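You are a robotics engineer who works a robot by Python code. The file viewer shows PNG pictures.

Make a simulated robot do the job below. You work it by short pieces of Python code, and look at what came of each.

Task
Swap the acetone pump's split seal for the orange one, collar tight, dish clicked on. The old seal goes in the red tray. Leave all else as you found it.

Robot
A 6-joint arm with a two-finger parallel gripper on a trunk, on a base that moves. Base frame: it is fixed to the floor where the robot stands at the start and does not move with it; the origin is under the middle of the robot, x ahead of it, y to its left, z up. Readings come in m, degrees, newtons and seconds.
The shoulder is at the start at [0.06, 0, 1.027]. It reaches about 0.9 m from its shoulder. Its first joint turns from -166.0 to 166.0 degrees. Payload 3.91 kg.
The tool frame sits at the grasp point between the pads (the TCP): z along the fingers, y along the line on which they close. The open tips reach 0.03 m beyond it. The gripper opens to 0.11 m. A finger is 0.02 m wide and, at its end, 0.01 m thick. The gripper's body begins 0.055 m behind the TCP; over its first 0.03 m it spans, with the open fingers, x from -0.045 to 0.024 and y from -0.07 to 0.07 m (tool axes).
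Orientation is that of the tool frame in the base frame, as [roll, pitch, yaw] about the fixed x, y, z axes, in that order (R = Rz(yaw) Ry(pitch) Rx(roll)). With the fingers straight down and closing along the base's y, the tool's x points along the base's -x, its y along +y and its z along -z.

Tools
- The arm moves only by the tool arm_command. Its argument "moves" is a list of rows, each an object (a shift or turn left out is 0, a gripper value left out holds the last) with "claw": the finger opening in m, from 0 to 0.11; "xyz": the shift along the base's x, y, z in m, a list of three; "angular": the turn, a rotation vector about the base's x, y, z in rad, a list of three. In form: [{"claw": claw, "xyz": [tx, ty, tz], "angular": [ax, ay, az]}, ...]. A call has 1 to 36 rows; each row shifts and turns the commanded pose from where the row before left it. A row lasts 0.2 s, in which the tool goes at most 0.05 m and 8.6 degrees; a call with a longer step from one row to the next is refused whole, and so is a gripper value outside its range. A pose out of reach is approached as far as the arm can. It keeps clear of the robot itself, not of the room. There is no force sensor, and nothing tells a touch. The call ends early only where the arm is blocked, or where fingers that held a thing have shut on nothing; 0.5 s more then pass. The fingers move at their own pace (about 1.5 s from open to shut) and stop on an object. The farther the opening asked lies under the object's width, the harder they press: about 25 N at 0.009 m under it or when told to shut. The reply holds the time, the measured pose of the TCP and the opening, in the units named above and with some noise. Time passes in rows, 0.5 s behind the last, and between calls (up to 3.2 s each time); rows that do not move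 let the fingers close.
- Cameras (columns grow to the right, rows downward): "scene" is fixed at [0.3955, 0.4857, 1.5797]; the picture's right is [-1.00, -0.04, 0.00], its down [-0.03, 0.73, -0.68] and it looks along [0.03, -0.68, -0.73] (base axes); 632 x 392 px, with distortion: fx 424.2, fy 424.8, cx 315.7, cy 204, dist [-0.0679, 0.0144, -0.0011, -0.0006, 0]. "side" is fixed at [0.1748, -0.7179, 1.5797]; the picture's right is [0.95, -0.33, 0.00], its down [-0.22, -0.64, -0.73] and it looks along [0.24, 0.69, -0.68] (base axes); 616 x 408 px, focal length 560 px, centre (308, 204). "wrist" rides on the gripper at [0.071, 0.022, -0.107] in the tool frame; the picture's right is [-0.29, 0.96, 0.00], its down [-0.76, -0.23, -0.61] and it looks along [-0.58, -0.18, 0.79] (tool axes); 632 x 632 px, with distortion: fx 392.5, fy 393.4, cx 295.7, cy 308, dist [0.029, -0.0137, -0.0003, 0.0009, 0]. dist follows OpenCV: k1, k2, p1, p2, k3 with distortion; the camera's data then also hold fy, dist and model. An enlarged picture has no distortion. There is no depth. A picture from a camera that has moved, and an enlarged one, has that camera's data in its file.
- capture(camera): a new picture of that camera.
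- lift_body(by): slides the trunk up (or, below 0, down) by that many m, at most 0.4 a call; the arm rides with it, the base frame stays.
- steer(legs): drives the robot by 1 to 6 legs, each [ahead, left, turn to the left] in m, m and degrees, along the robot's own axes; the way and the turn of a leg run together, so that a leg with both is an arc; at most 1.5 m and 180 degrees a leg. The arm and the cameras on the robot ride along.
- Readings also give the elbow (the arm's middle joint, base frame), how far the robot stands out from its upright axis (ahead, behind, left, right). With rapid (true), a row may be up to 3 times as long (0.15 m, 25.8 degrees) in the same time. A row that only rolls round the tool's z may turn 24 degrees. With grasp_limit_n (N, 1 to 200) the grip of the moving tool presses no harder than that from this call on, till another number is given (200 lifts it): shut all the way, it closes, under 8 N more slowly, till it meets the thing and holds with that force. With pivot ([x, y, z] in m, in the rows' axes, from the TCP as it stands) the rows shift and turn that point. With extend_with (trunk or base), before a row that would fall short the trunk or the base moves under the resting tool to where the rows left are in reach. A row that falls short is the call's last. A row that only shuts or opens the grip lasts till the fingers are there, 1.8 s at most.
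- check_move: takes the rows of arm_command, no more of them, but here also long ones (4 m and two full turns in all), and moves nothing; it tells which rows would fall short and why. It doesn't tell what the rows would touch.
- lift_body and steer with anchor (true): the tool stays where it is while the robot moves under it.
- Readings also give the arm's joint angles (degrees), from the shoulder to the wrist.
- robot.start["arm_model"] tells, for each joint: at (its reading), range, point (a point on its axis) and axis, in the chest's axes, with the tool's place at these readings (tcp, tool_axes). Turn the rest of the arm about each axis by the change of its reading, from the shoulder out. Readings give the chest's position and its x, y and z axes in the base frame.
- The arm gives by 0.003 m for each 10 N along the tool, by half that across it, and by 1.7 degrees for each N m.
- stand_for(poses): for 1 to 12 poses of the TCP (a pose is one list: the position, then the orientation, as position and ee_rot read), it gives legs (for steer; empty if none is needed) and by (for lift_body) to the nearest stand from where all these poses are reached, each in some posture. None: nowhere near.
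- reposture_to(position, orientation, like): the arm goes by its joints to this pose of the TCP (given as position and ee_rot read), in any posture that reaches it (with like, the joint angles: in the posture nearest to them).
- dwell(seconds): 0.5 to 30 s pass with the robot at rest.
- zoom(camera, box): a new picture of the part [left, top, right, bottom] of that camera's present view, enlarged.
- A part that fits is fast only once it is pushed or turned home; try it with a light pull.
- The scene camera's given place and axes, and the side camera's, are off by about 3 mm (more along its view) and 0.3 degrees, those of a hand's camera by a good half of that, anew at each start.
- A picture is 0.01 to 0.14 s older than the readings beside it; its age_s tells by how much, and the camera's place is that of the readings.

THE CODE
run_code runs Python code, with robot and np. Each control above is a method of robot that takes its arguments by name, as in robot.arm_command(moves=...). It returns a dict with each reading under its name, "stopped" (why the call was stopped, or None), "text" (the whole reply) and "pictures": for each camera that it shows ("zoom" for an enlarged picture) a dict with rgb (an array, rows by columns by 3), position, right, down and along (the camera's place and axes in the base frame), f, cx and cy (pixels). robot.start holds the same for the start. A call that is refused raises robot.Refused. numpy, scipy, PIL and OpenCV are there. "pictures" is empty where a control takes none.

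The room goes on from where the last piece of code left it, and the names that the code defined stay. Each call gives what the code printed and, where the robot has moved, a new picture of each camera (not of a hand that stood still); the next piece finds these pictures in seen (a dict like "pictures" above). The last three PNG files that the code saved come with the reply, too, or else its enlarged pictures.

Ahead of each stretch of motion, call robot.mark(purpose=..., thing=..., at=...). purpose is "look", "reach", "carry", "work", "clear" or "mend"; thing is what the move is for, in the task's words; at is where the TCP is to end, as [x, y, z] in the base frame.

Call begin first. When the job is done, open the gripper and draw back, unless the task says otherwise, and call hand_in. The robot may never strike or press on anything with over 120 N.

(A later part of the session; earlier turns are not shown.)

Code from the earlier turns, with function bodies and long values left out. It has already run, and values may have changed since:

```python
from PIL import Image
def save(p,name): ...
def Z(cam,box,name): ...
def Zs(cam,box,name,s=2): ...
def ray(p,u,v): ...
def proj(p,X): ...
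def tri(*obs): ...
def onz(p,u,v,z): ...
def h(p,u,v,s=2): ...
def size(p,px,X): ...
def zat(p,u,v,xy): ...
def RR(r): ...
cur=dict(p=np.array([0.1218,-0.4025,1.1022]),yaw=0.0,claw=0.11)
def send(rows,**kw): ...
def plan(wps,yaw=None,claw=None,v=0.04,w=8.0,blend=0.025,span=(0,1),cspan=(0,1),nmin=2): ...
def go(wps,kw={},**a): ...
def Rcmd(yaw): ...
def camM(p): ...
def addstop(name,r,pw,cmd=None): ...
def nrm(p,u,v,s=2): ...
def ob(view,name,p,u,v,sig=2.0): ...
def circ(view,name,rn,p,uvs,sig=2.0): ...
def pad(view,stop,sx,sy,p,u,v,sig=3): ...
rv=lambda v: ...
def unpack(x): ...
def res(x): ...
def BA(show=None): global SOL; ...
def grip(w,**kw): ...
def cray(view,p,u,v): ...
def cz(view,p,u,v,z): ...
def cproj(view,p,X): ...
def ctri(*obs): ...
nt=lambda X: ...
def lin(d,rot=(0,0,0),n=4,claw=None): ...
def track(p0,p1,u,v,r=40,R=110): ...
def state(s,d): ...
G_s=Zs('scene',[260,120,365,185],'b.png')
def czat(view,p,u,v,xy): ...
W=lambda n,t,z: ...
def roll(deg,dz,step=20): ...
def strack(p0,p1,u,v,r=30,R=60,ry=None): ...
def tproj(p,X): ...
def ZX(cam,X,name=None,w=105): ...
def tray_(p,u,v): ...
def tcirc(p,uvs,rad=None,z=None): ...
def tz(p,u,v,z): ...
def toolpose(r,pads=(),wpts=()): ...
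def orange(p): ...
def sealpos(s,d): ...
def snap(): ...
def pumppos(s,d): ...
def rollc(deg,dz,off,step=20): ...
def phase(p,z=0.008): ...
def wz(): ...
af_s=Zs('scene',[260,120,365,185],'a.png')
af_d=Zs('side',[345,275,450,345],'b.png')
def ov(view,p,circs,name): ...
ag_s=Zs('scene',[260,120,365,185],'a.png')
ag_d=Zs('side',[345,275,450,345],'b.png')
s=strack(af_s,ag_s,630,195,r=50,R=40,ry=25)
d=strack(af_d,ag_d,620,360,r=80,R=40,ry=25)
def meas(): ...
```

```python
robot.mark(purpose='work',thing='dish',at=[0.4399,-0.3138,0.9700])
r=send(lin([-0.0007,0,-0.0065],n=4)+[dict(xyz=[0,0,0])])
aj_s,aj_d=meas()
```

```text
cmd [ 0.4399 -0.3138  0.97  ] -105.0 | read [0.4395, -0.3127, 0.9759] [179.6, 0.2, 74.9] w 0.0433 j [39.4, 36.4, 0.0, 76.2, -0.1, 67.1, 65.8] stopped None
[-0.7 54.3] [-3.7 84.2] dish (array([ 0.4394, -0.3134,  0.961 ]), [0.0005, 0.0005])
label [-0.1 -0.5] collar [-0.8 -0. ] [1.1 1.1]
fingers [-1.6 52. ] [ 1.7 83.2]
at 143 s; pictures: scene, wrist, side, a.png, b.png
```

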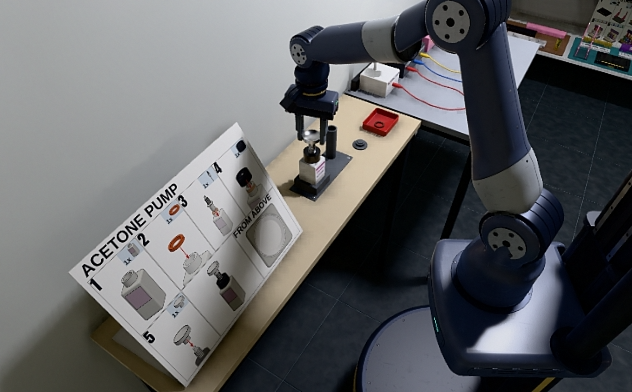

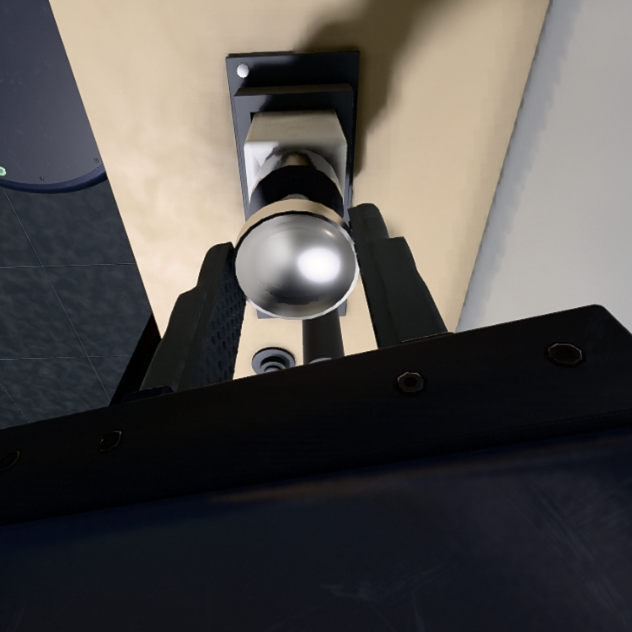

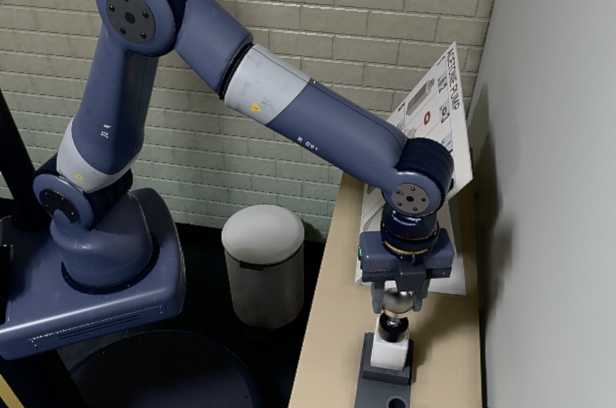

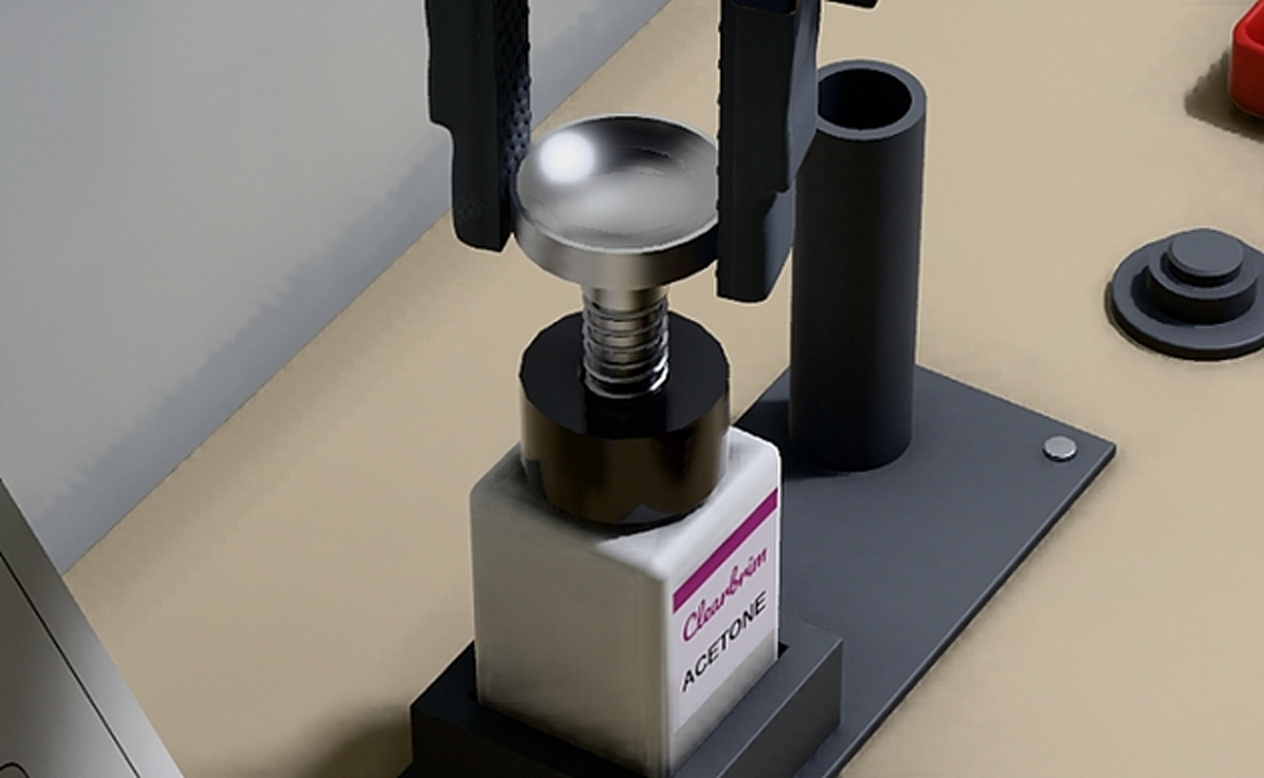

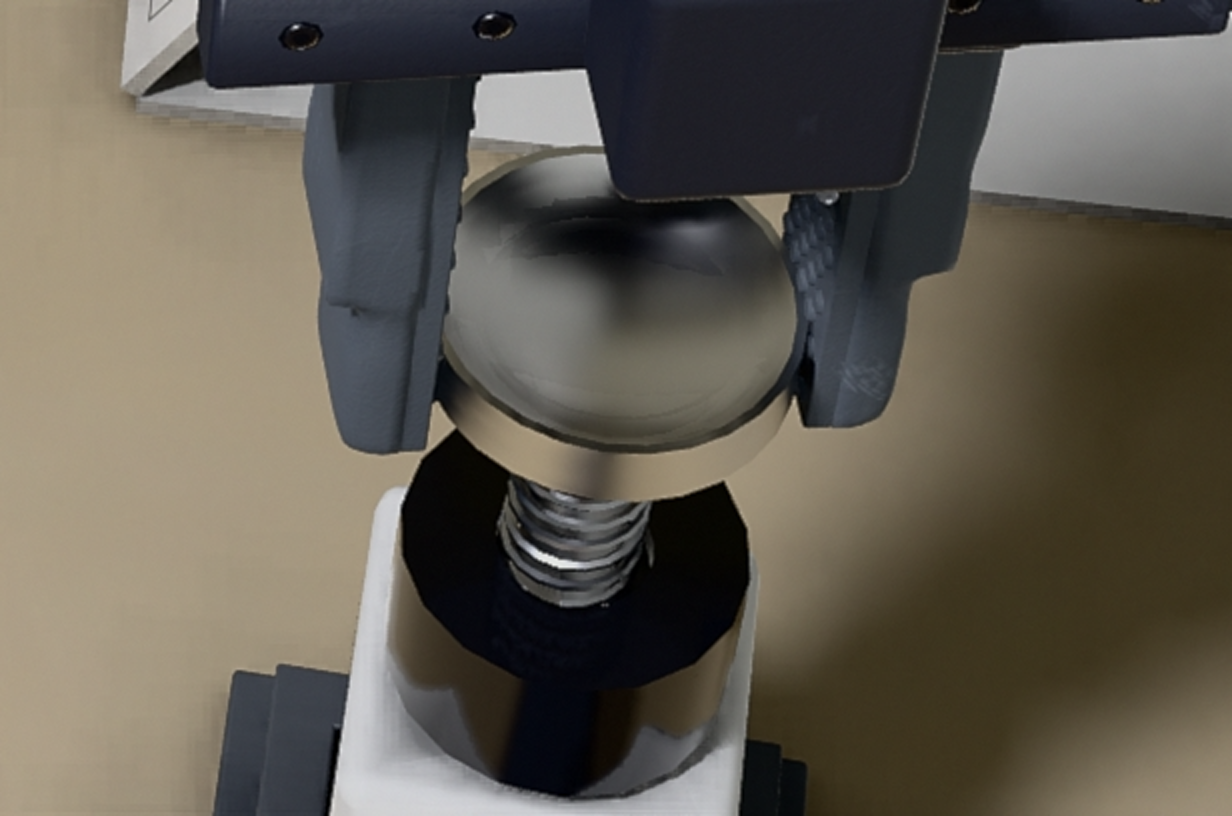

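```python
robot.mark(purpose='work',thing='dish',at=[0.4396,-0.3138,0.9805])
r=send(lin([-0.0003,0,0.0105],n=4))
ak_s,ak_d=meas()
```

```text
cmd [ 0.4396 -0.3138  0.9805] -105.0 | read [0.4395, -0.3114, 0.9807] [179.7, 0.1, 75.0] w 0.0433 j [39.5, 36.0, 0.0, 76.0, 0.0, 67.7, 65.6] stopped None
[-3.3 39.7] [-0.8 64.2] dish (array([ 0.4397, -0.3132,  0.9646]), [0.0003, 0.0003])
label [  1.2 -13.3] collar [  0.  -13.4] [  3.1 -16.5]
fingers [-1.4 37.7] [ 3.5 63.8]
at 144 s; pictures: scene, wrist, side, a.png, b.png
```

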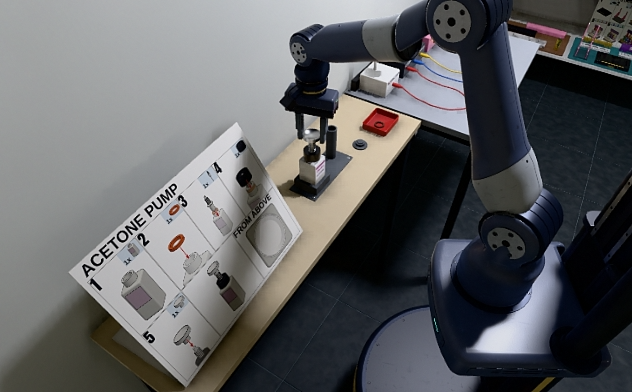

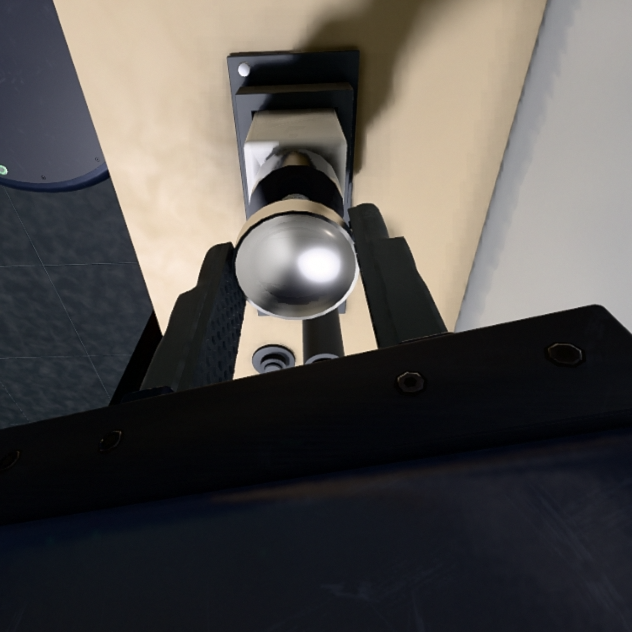

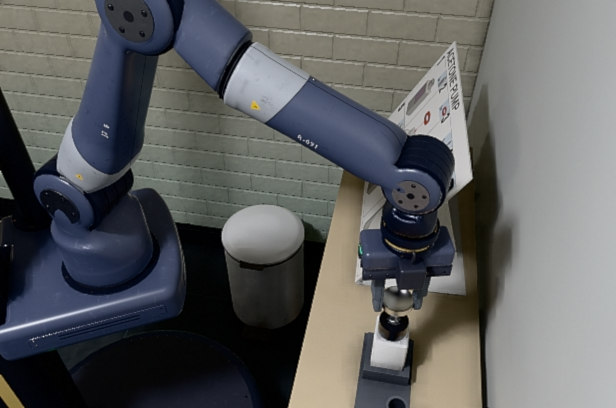

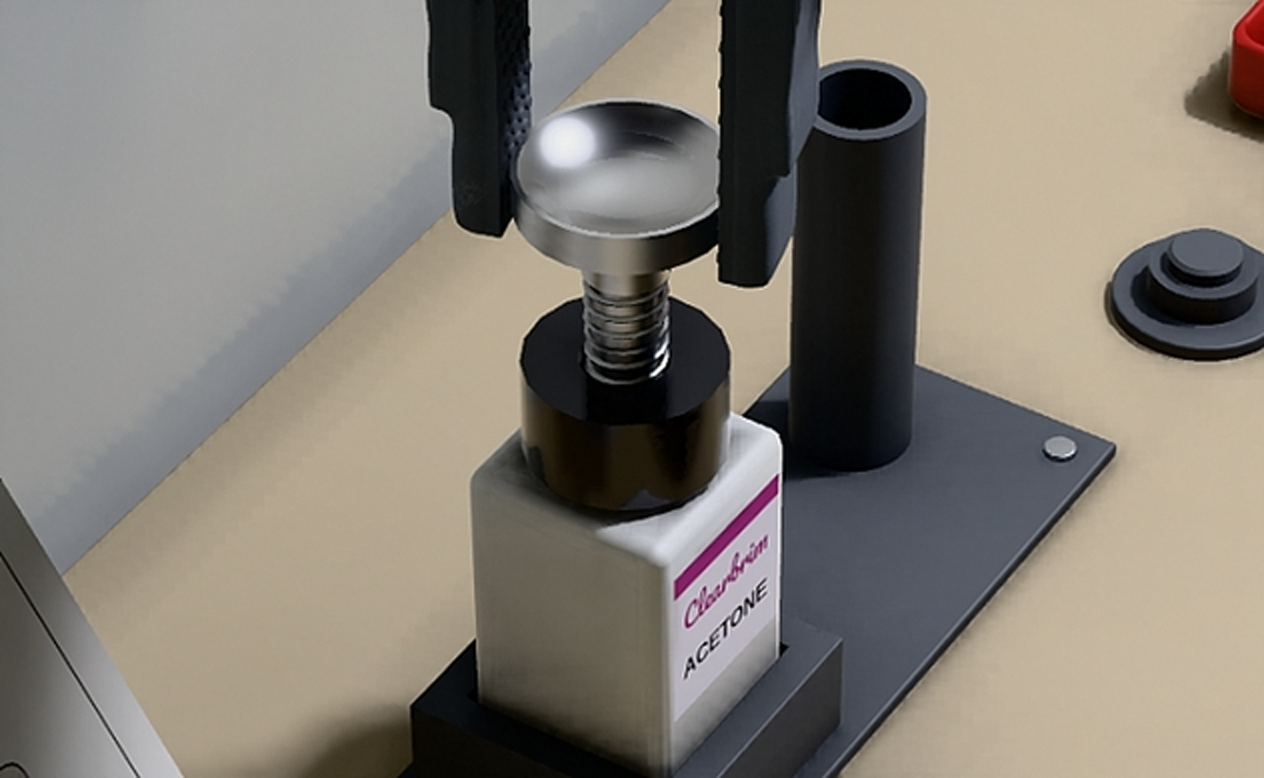

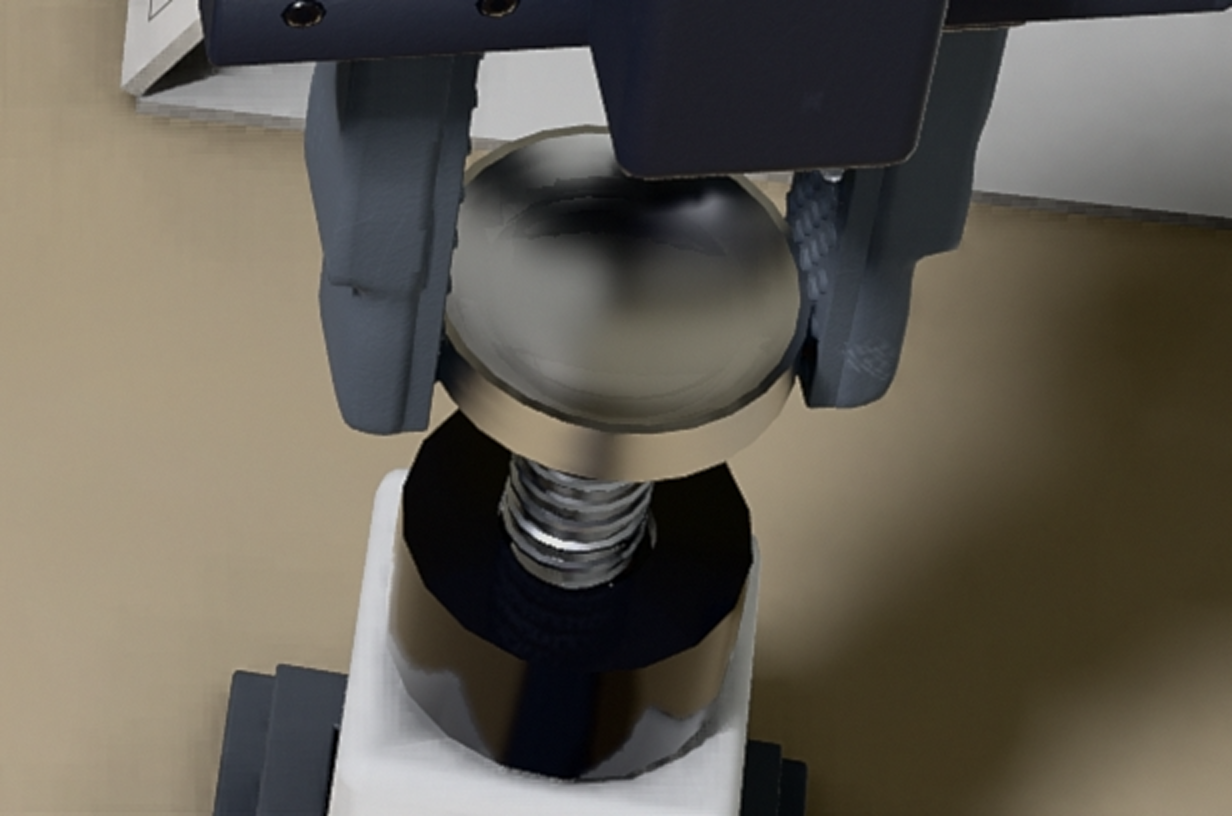

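```python
robot.mark(purpose='work',thing='dish',at=[0.4396,-0.3138,0.9750])
r=send(lin([0,0,-0.0055],n=3))
end=cur['p']+np.array([-0.05,0.03,0.12])
robot.mark(purpose='clear',thing='dish',at=end.round(4).tolist())
rows=[dict(claw=0.07)]+[dict(xyz=d) for d in ([0,0,0.012],[0,0,0.024],[-0.008,0.005,0.03],[-0.017,0.01,0.026],[-0.017,0.01,0.019],[-0.008,0.005,0.009])]
r=send(rows)
al_s=Zs('scene',[260,120,365,185],'a.png'); al_d=Zs('side',[330,270,465,360],'b.png'); al_t=Zs('scene',[325,95,430,160],'c.png')
print(strack(G_s,al_s,725,640),strack(af_s,al_s,725,640),strack(af_s,al_s,630,195,r=50,R=90,ry=25))
```

```text
cmd [ 0.4396 -0.3138  0.975 ] -105.0 | read [0.44, -0.3126, 0.9773] [179.7, 0.0, 75.0] w 0.0433 j [39.5, 36.2, 0.0, 76.4, 0.1, 67.0, 65.5] stopped None
cmd [ 0.3896 -0.2838  1.095 ] -105.0 | read [0.3881, -0.2832, 1.0946] [-179.9, -0.1, 75.0] w 0.0701 j [40.8, 21.5, 0.0, 76.3, 0.1, 82.3, 64.2] stopped None
[-0.2 -1.4] [ 1.8 -0.4] [ 0.8 55.1]
at 148 s; pictures: scene, wrist, side, a.png, b.png, c.png
```

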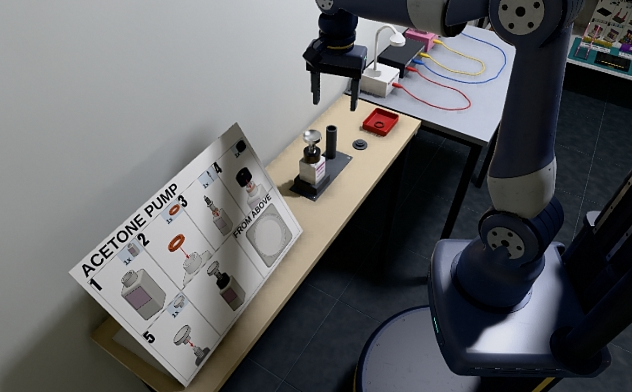

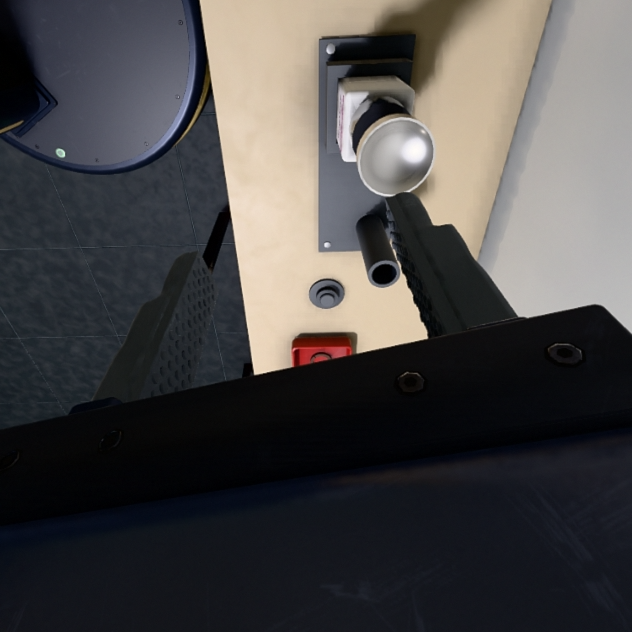

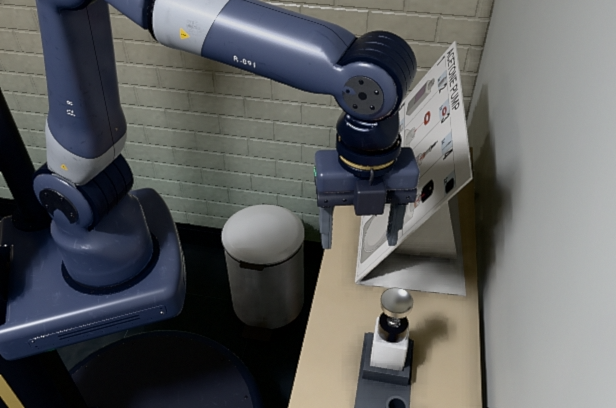

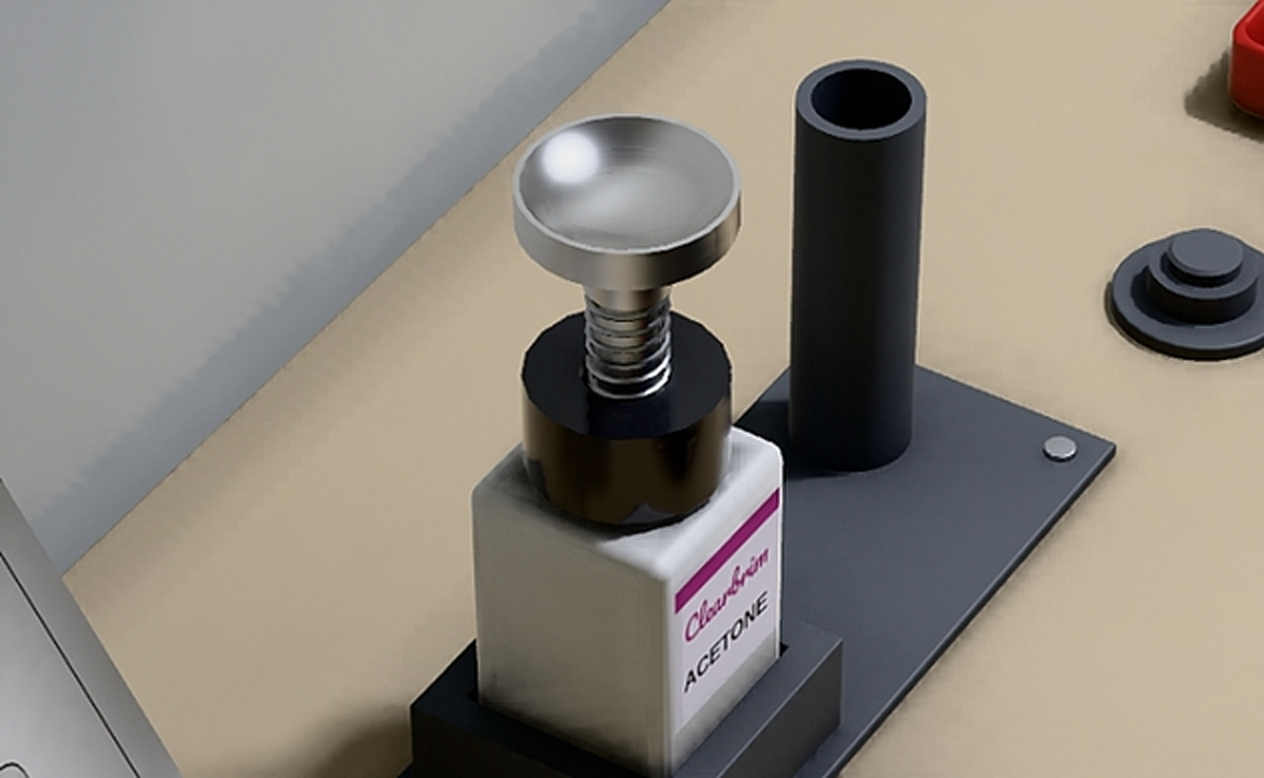

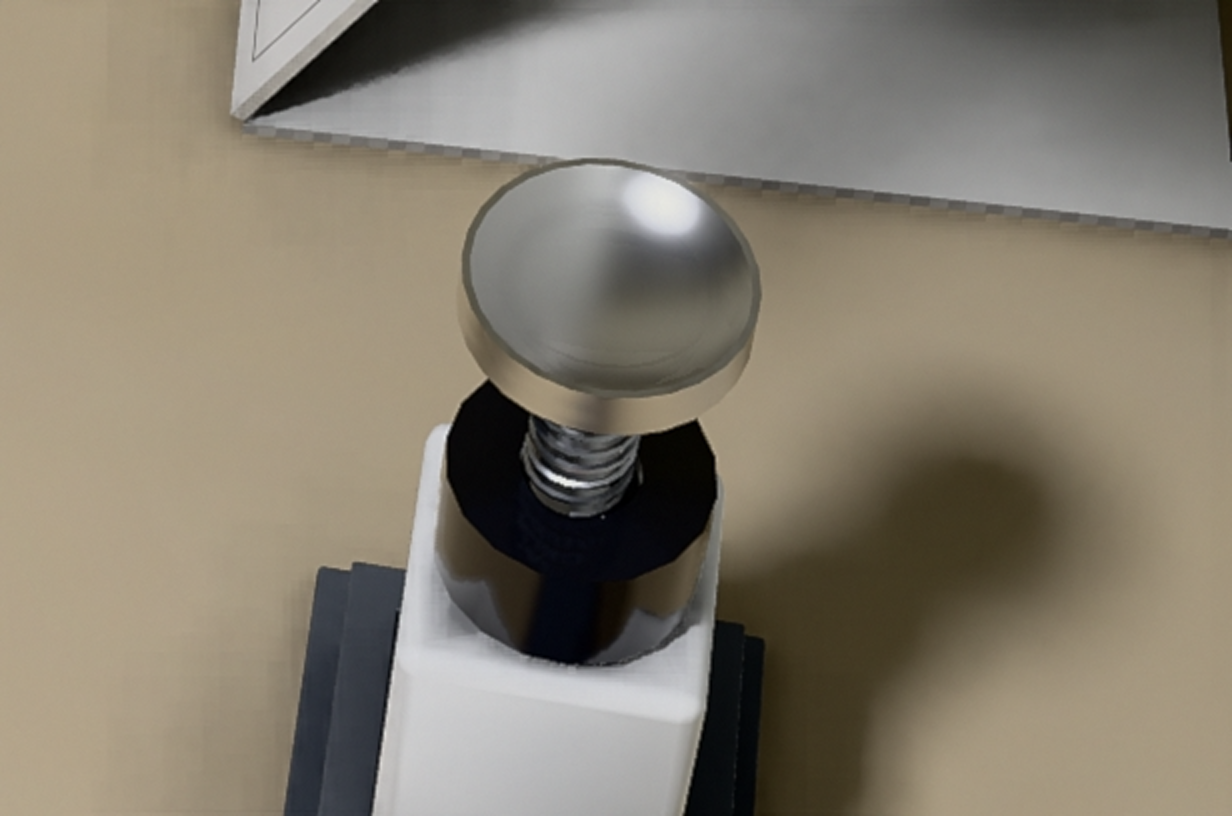

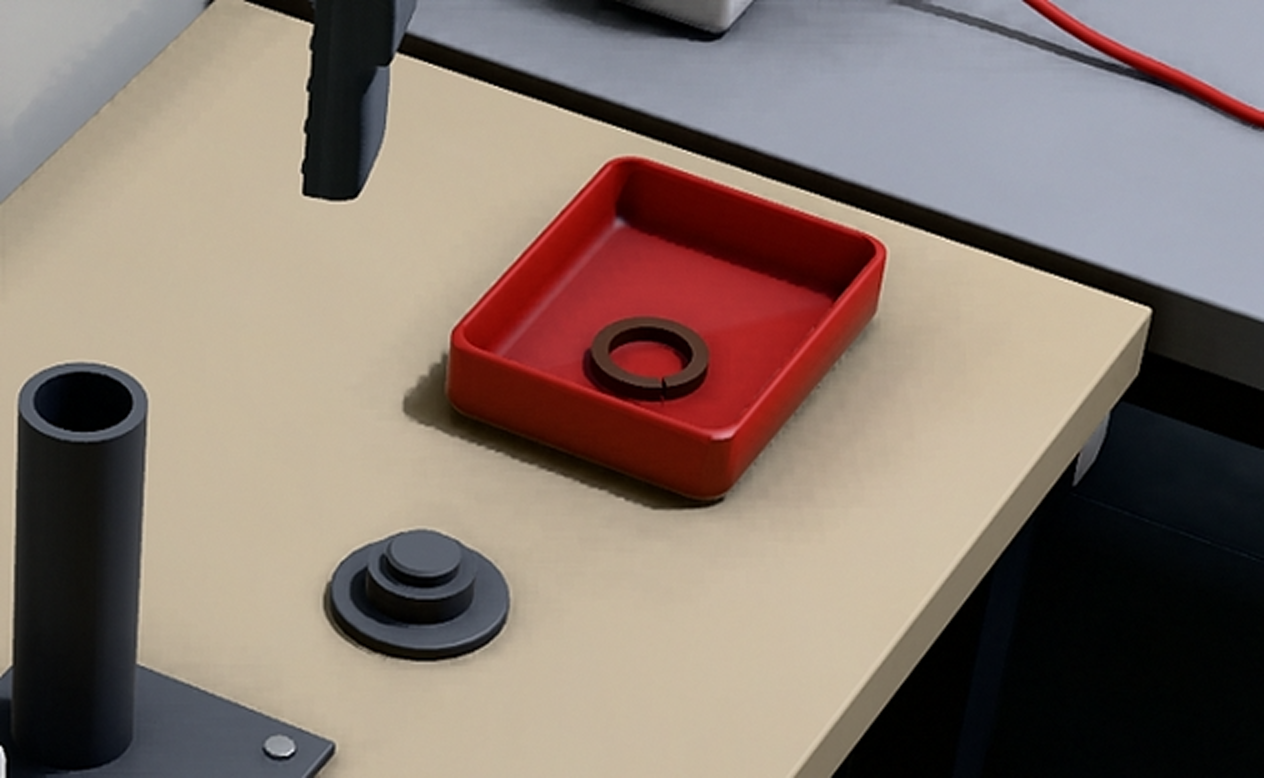

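```python
out=[]
for c in ['scene','side']:
    a=robot.start['pictures'][c]['rgb']; b=robot.capture(camera=c)['pictures'][c]['rgb']
    Image.fromarray(np.hstack([a,b])).save(c+'_cmp.png')
```

```text
at 148 s; pictures: scene_cmp.png, side_cmp.png
```

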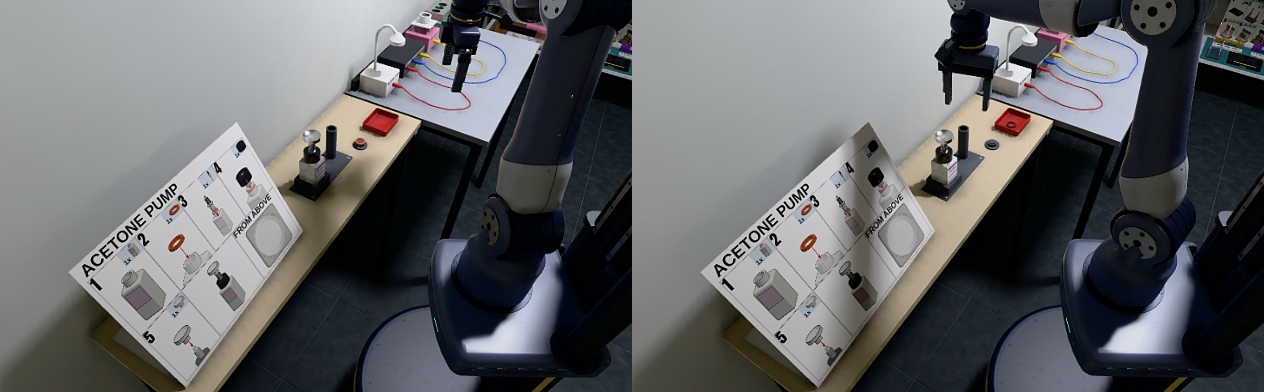

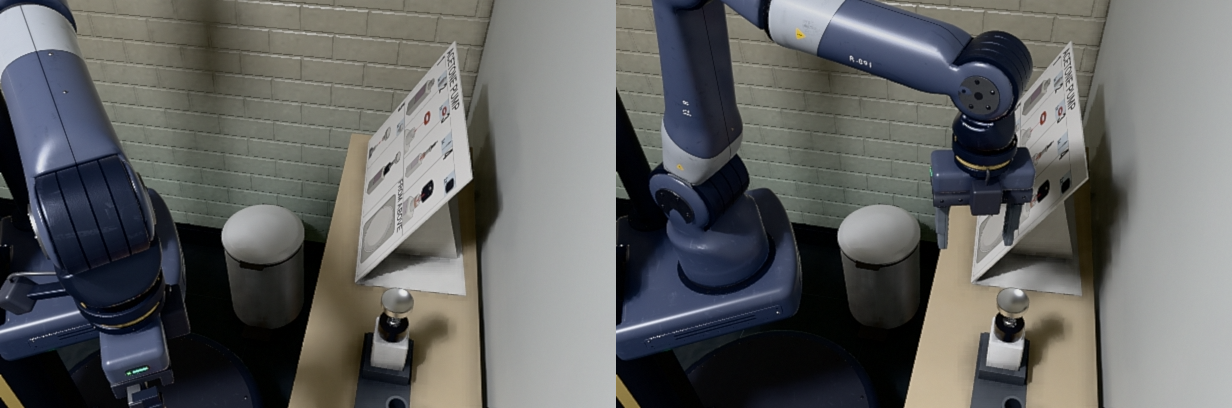

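Request:
hand_in()

```text
Handed in.
```

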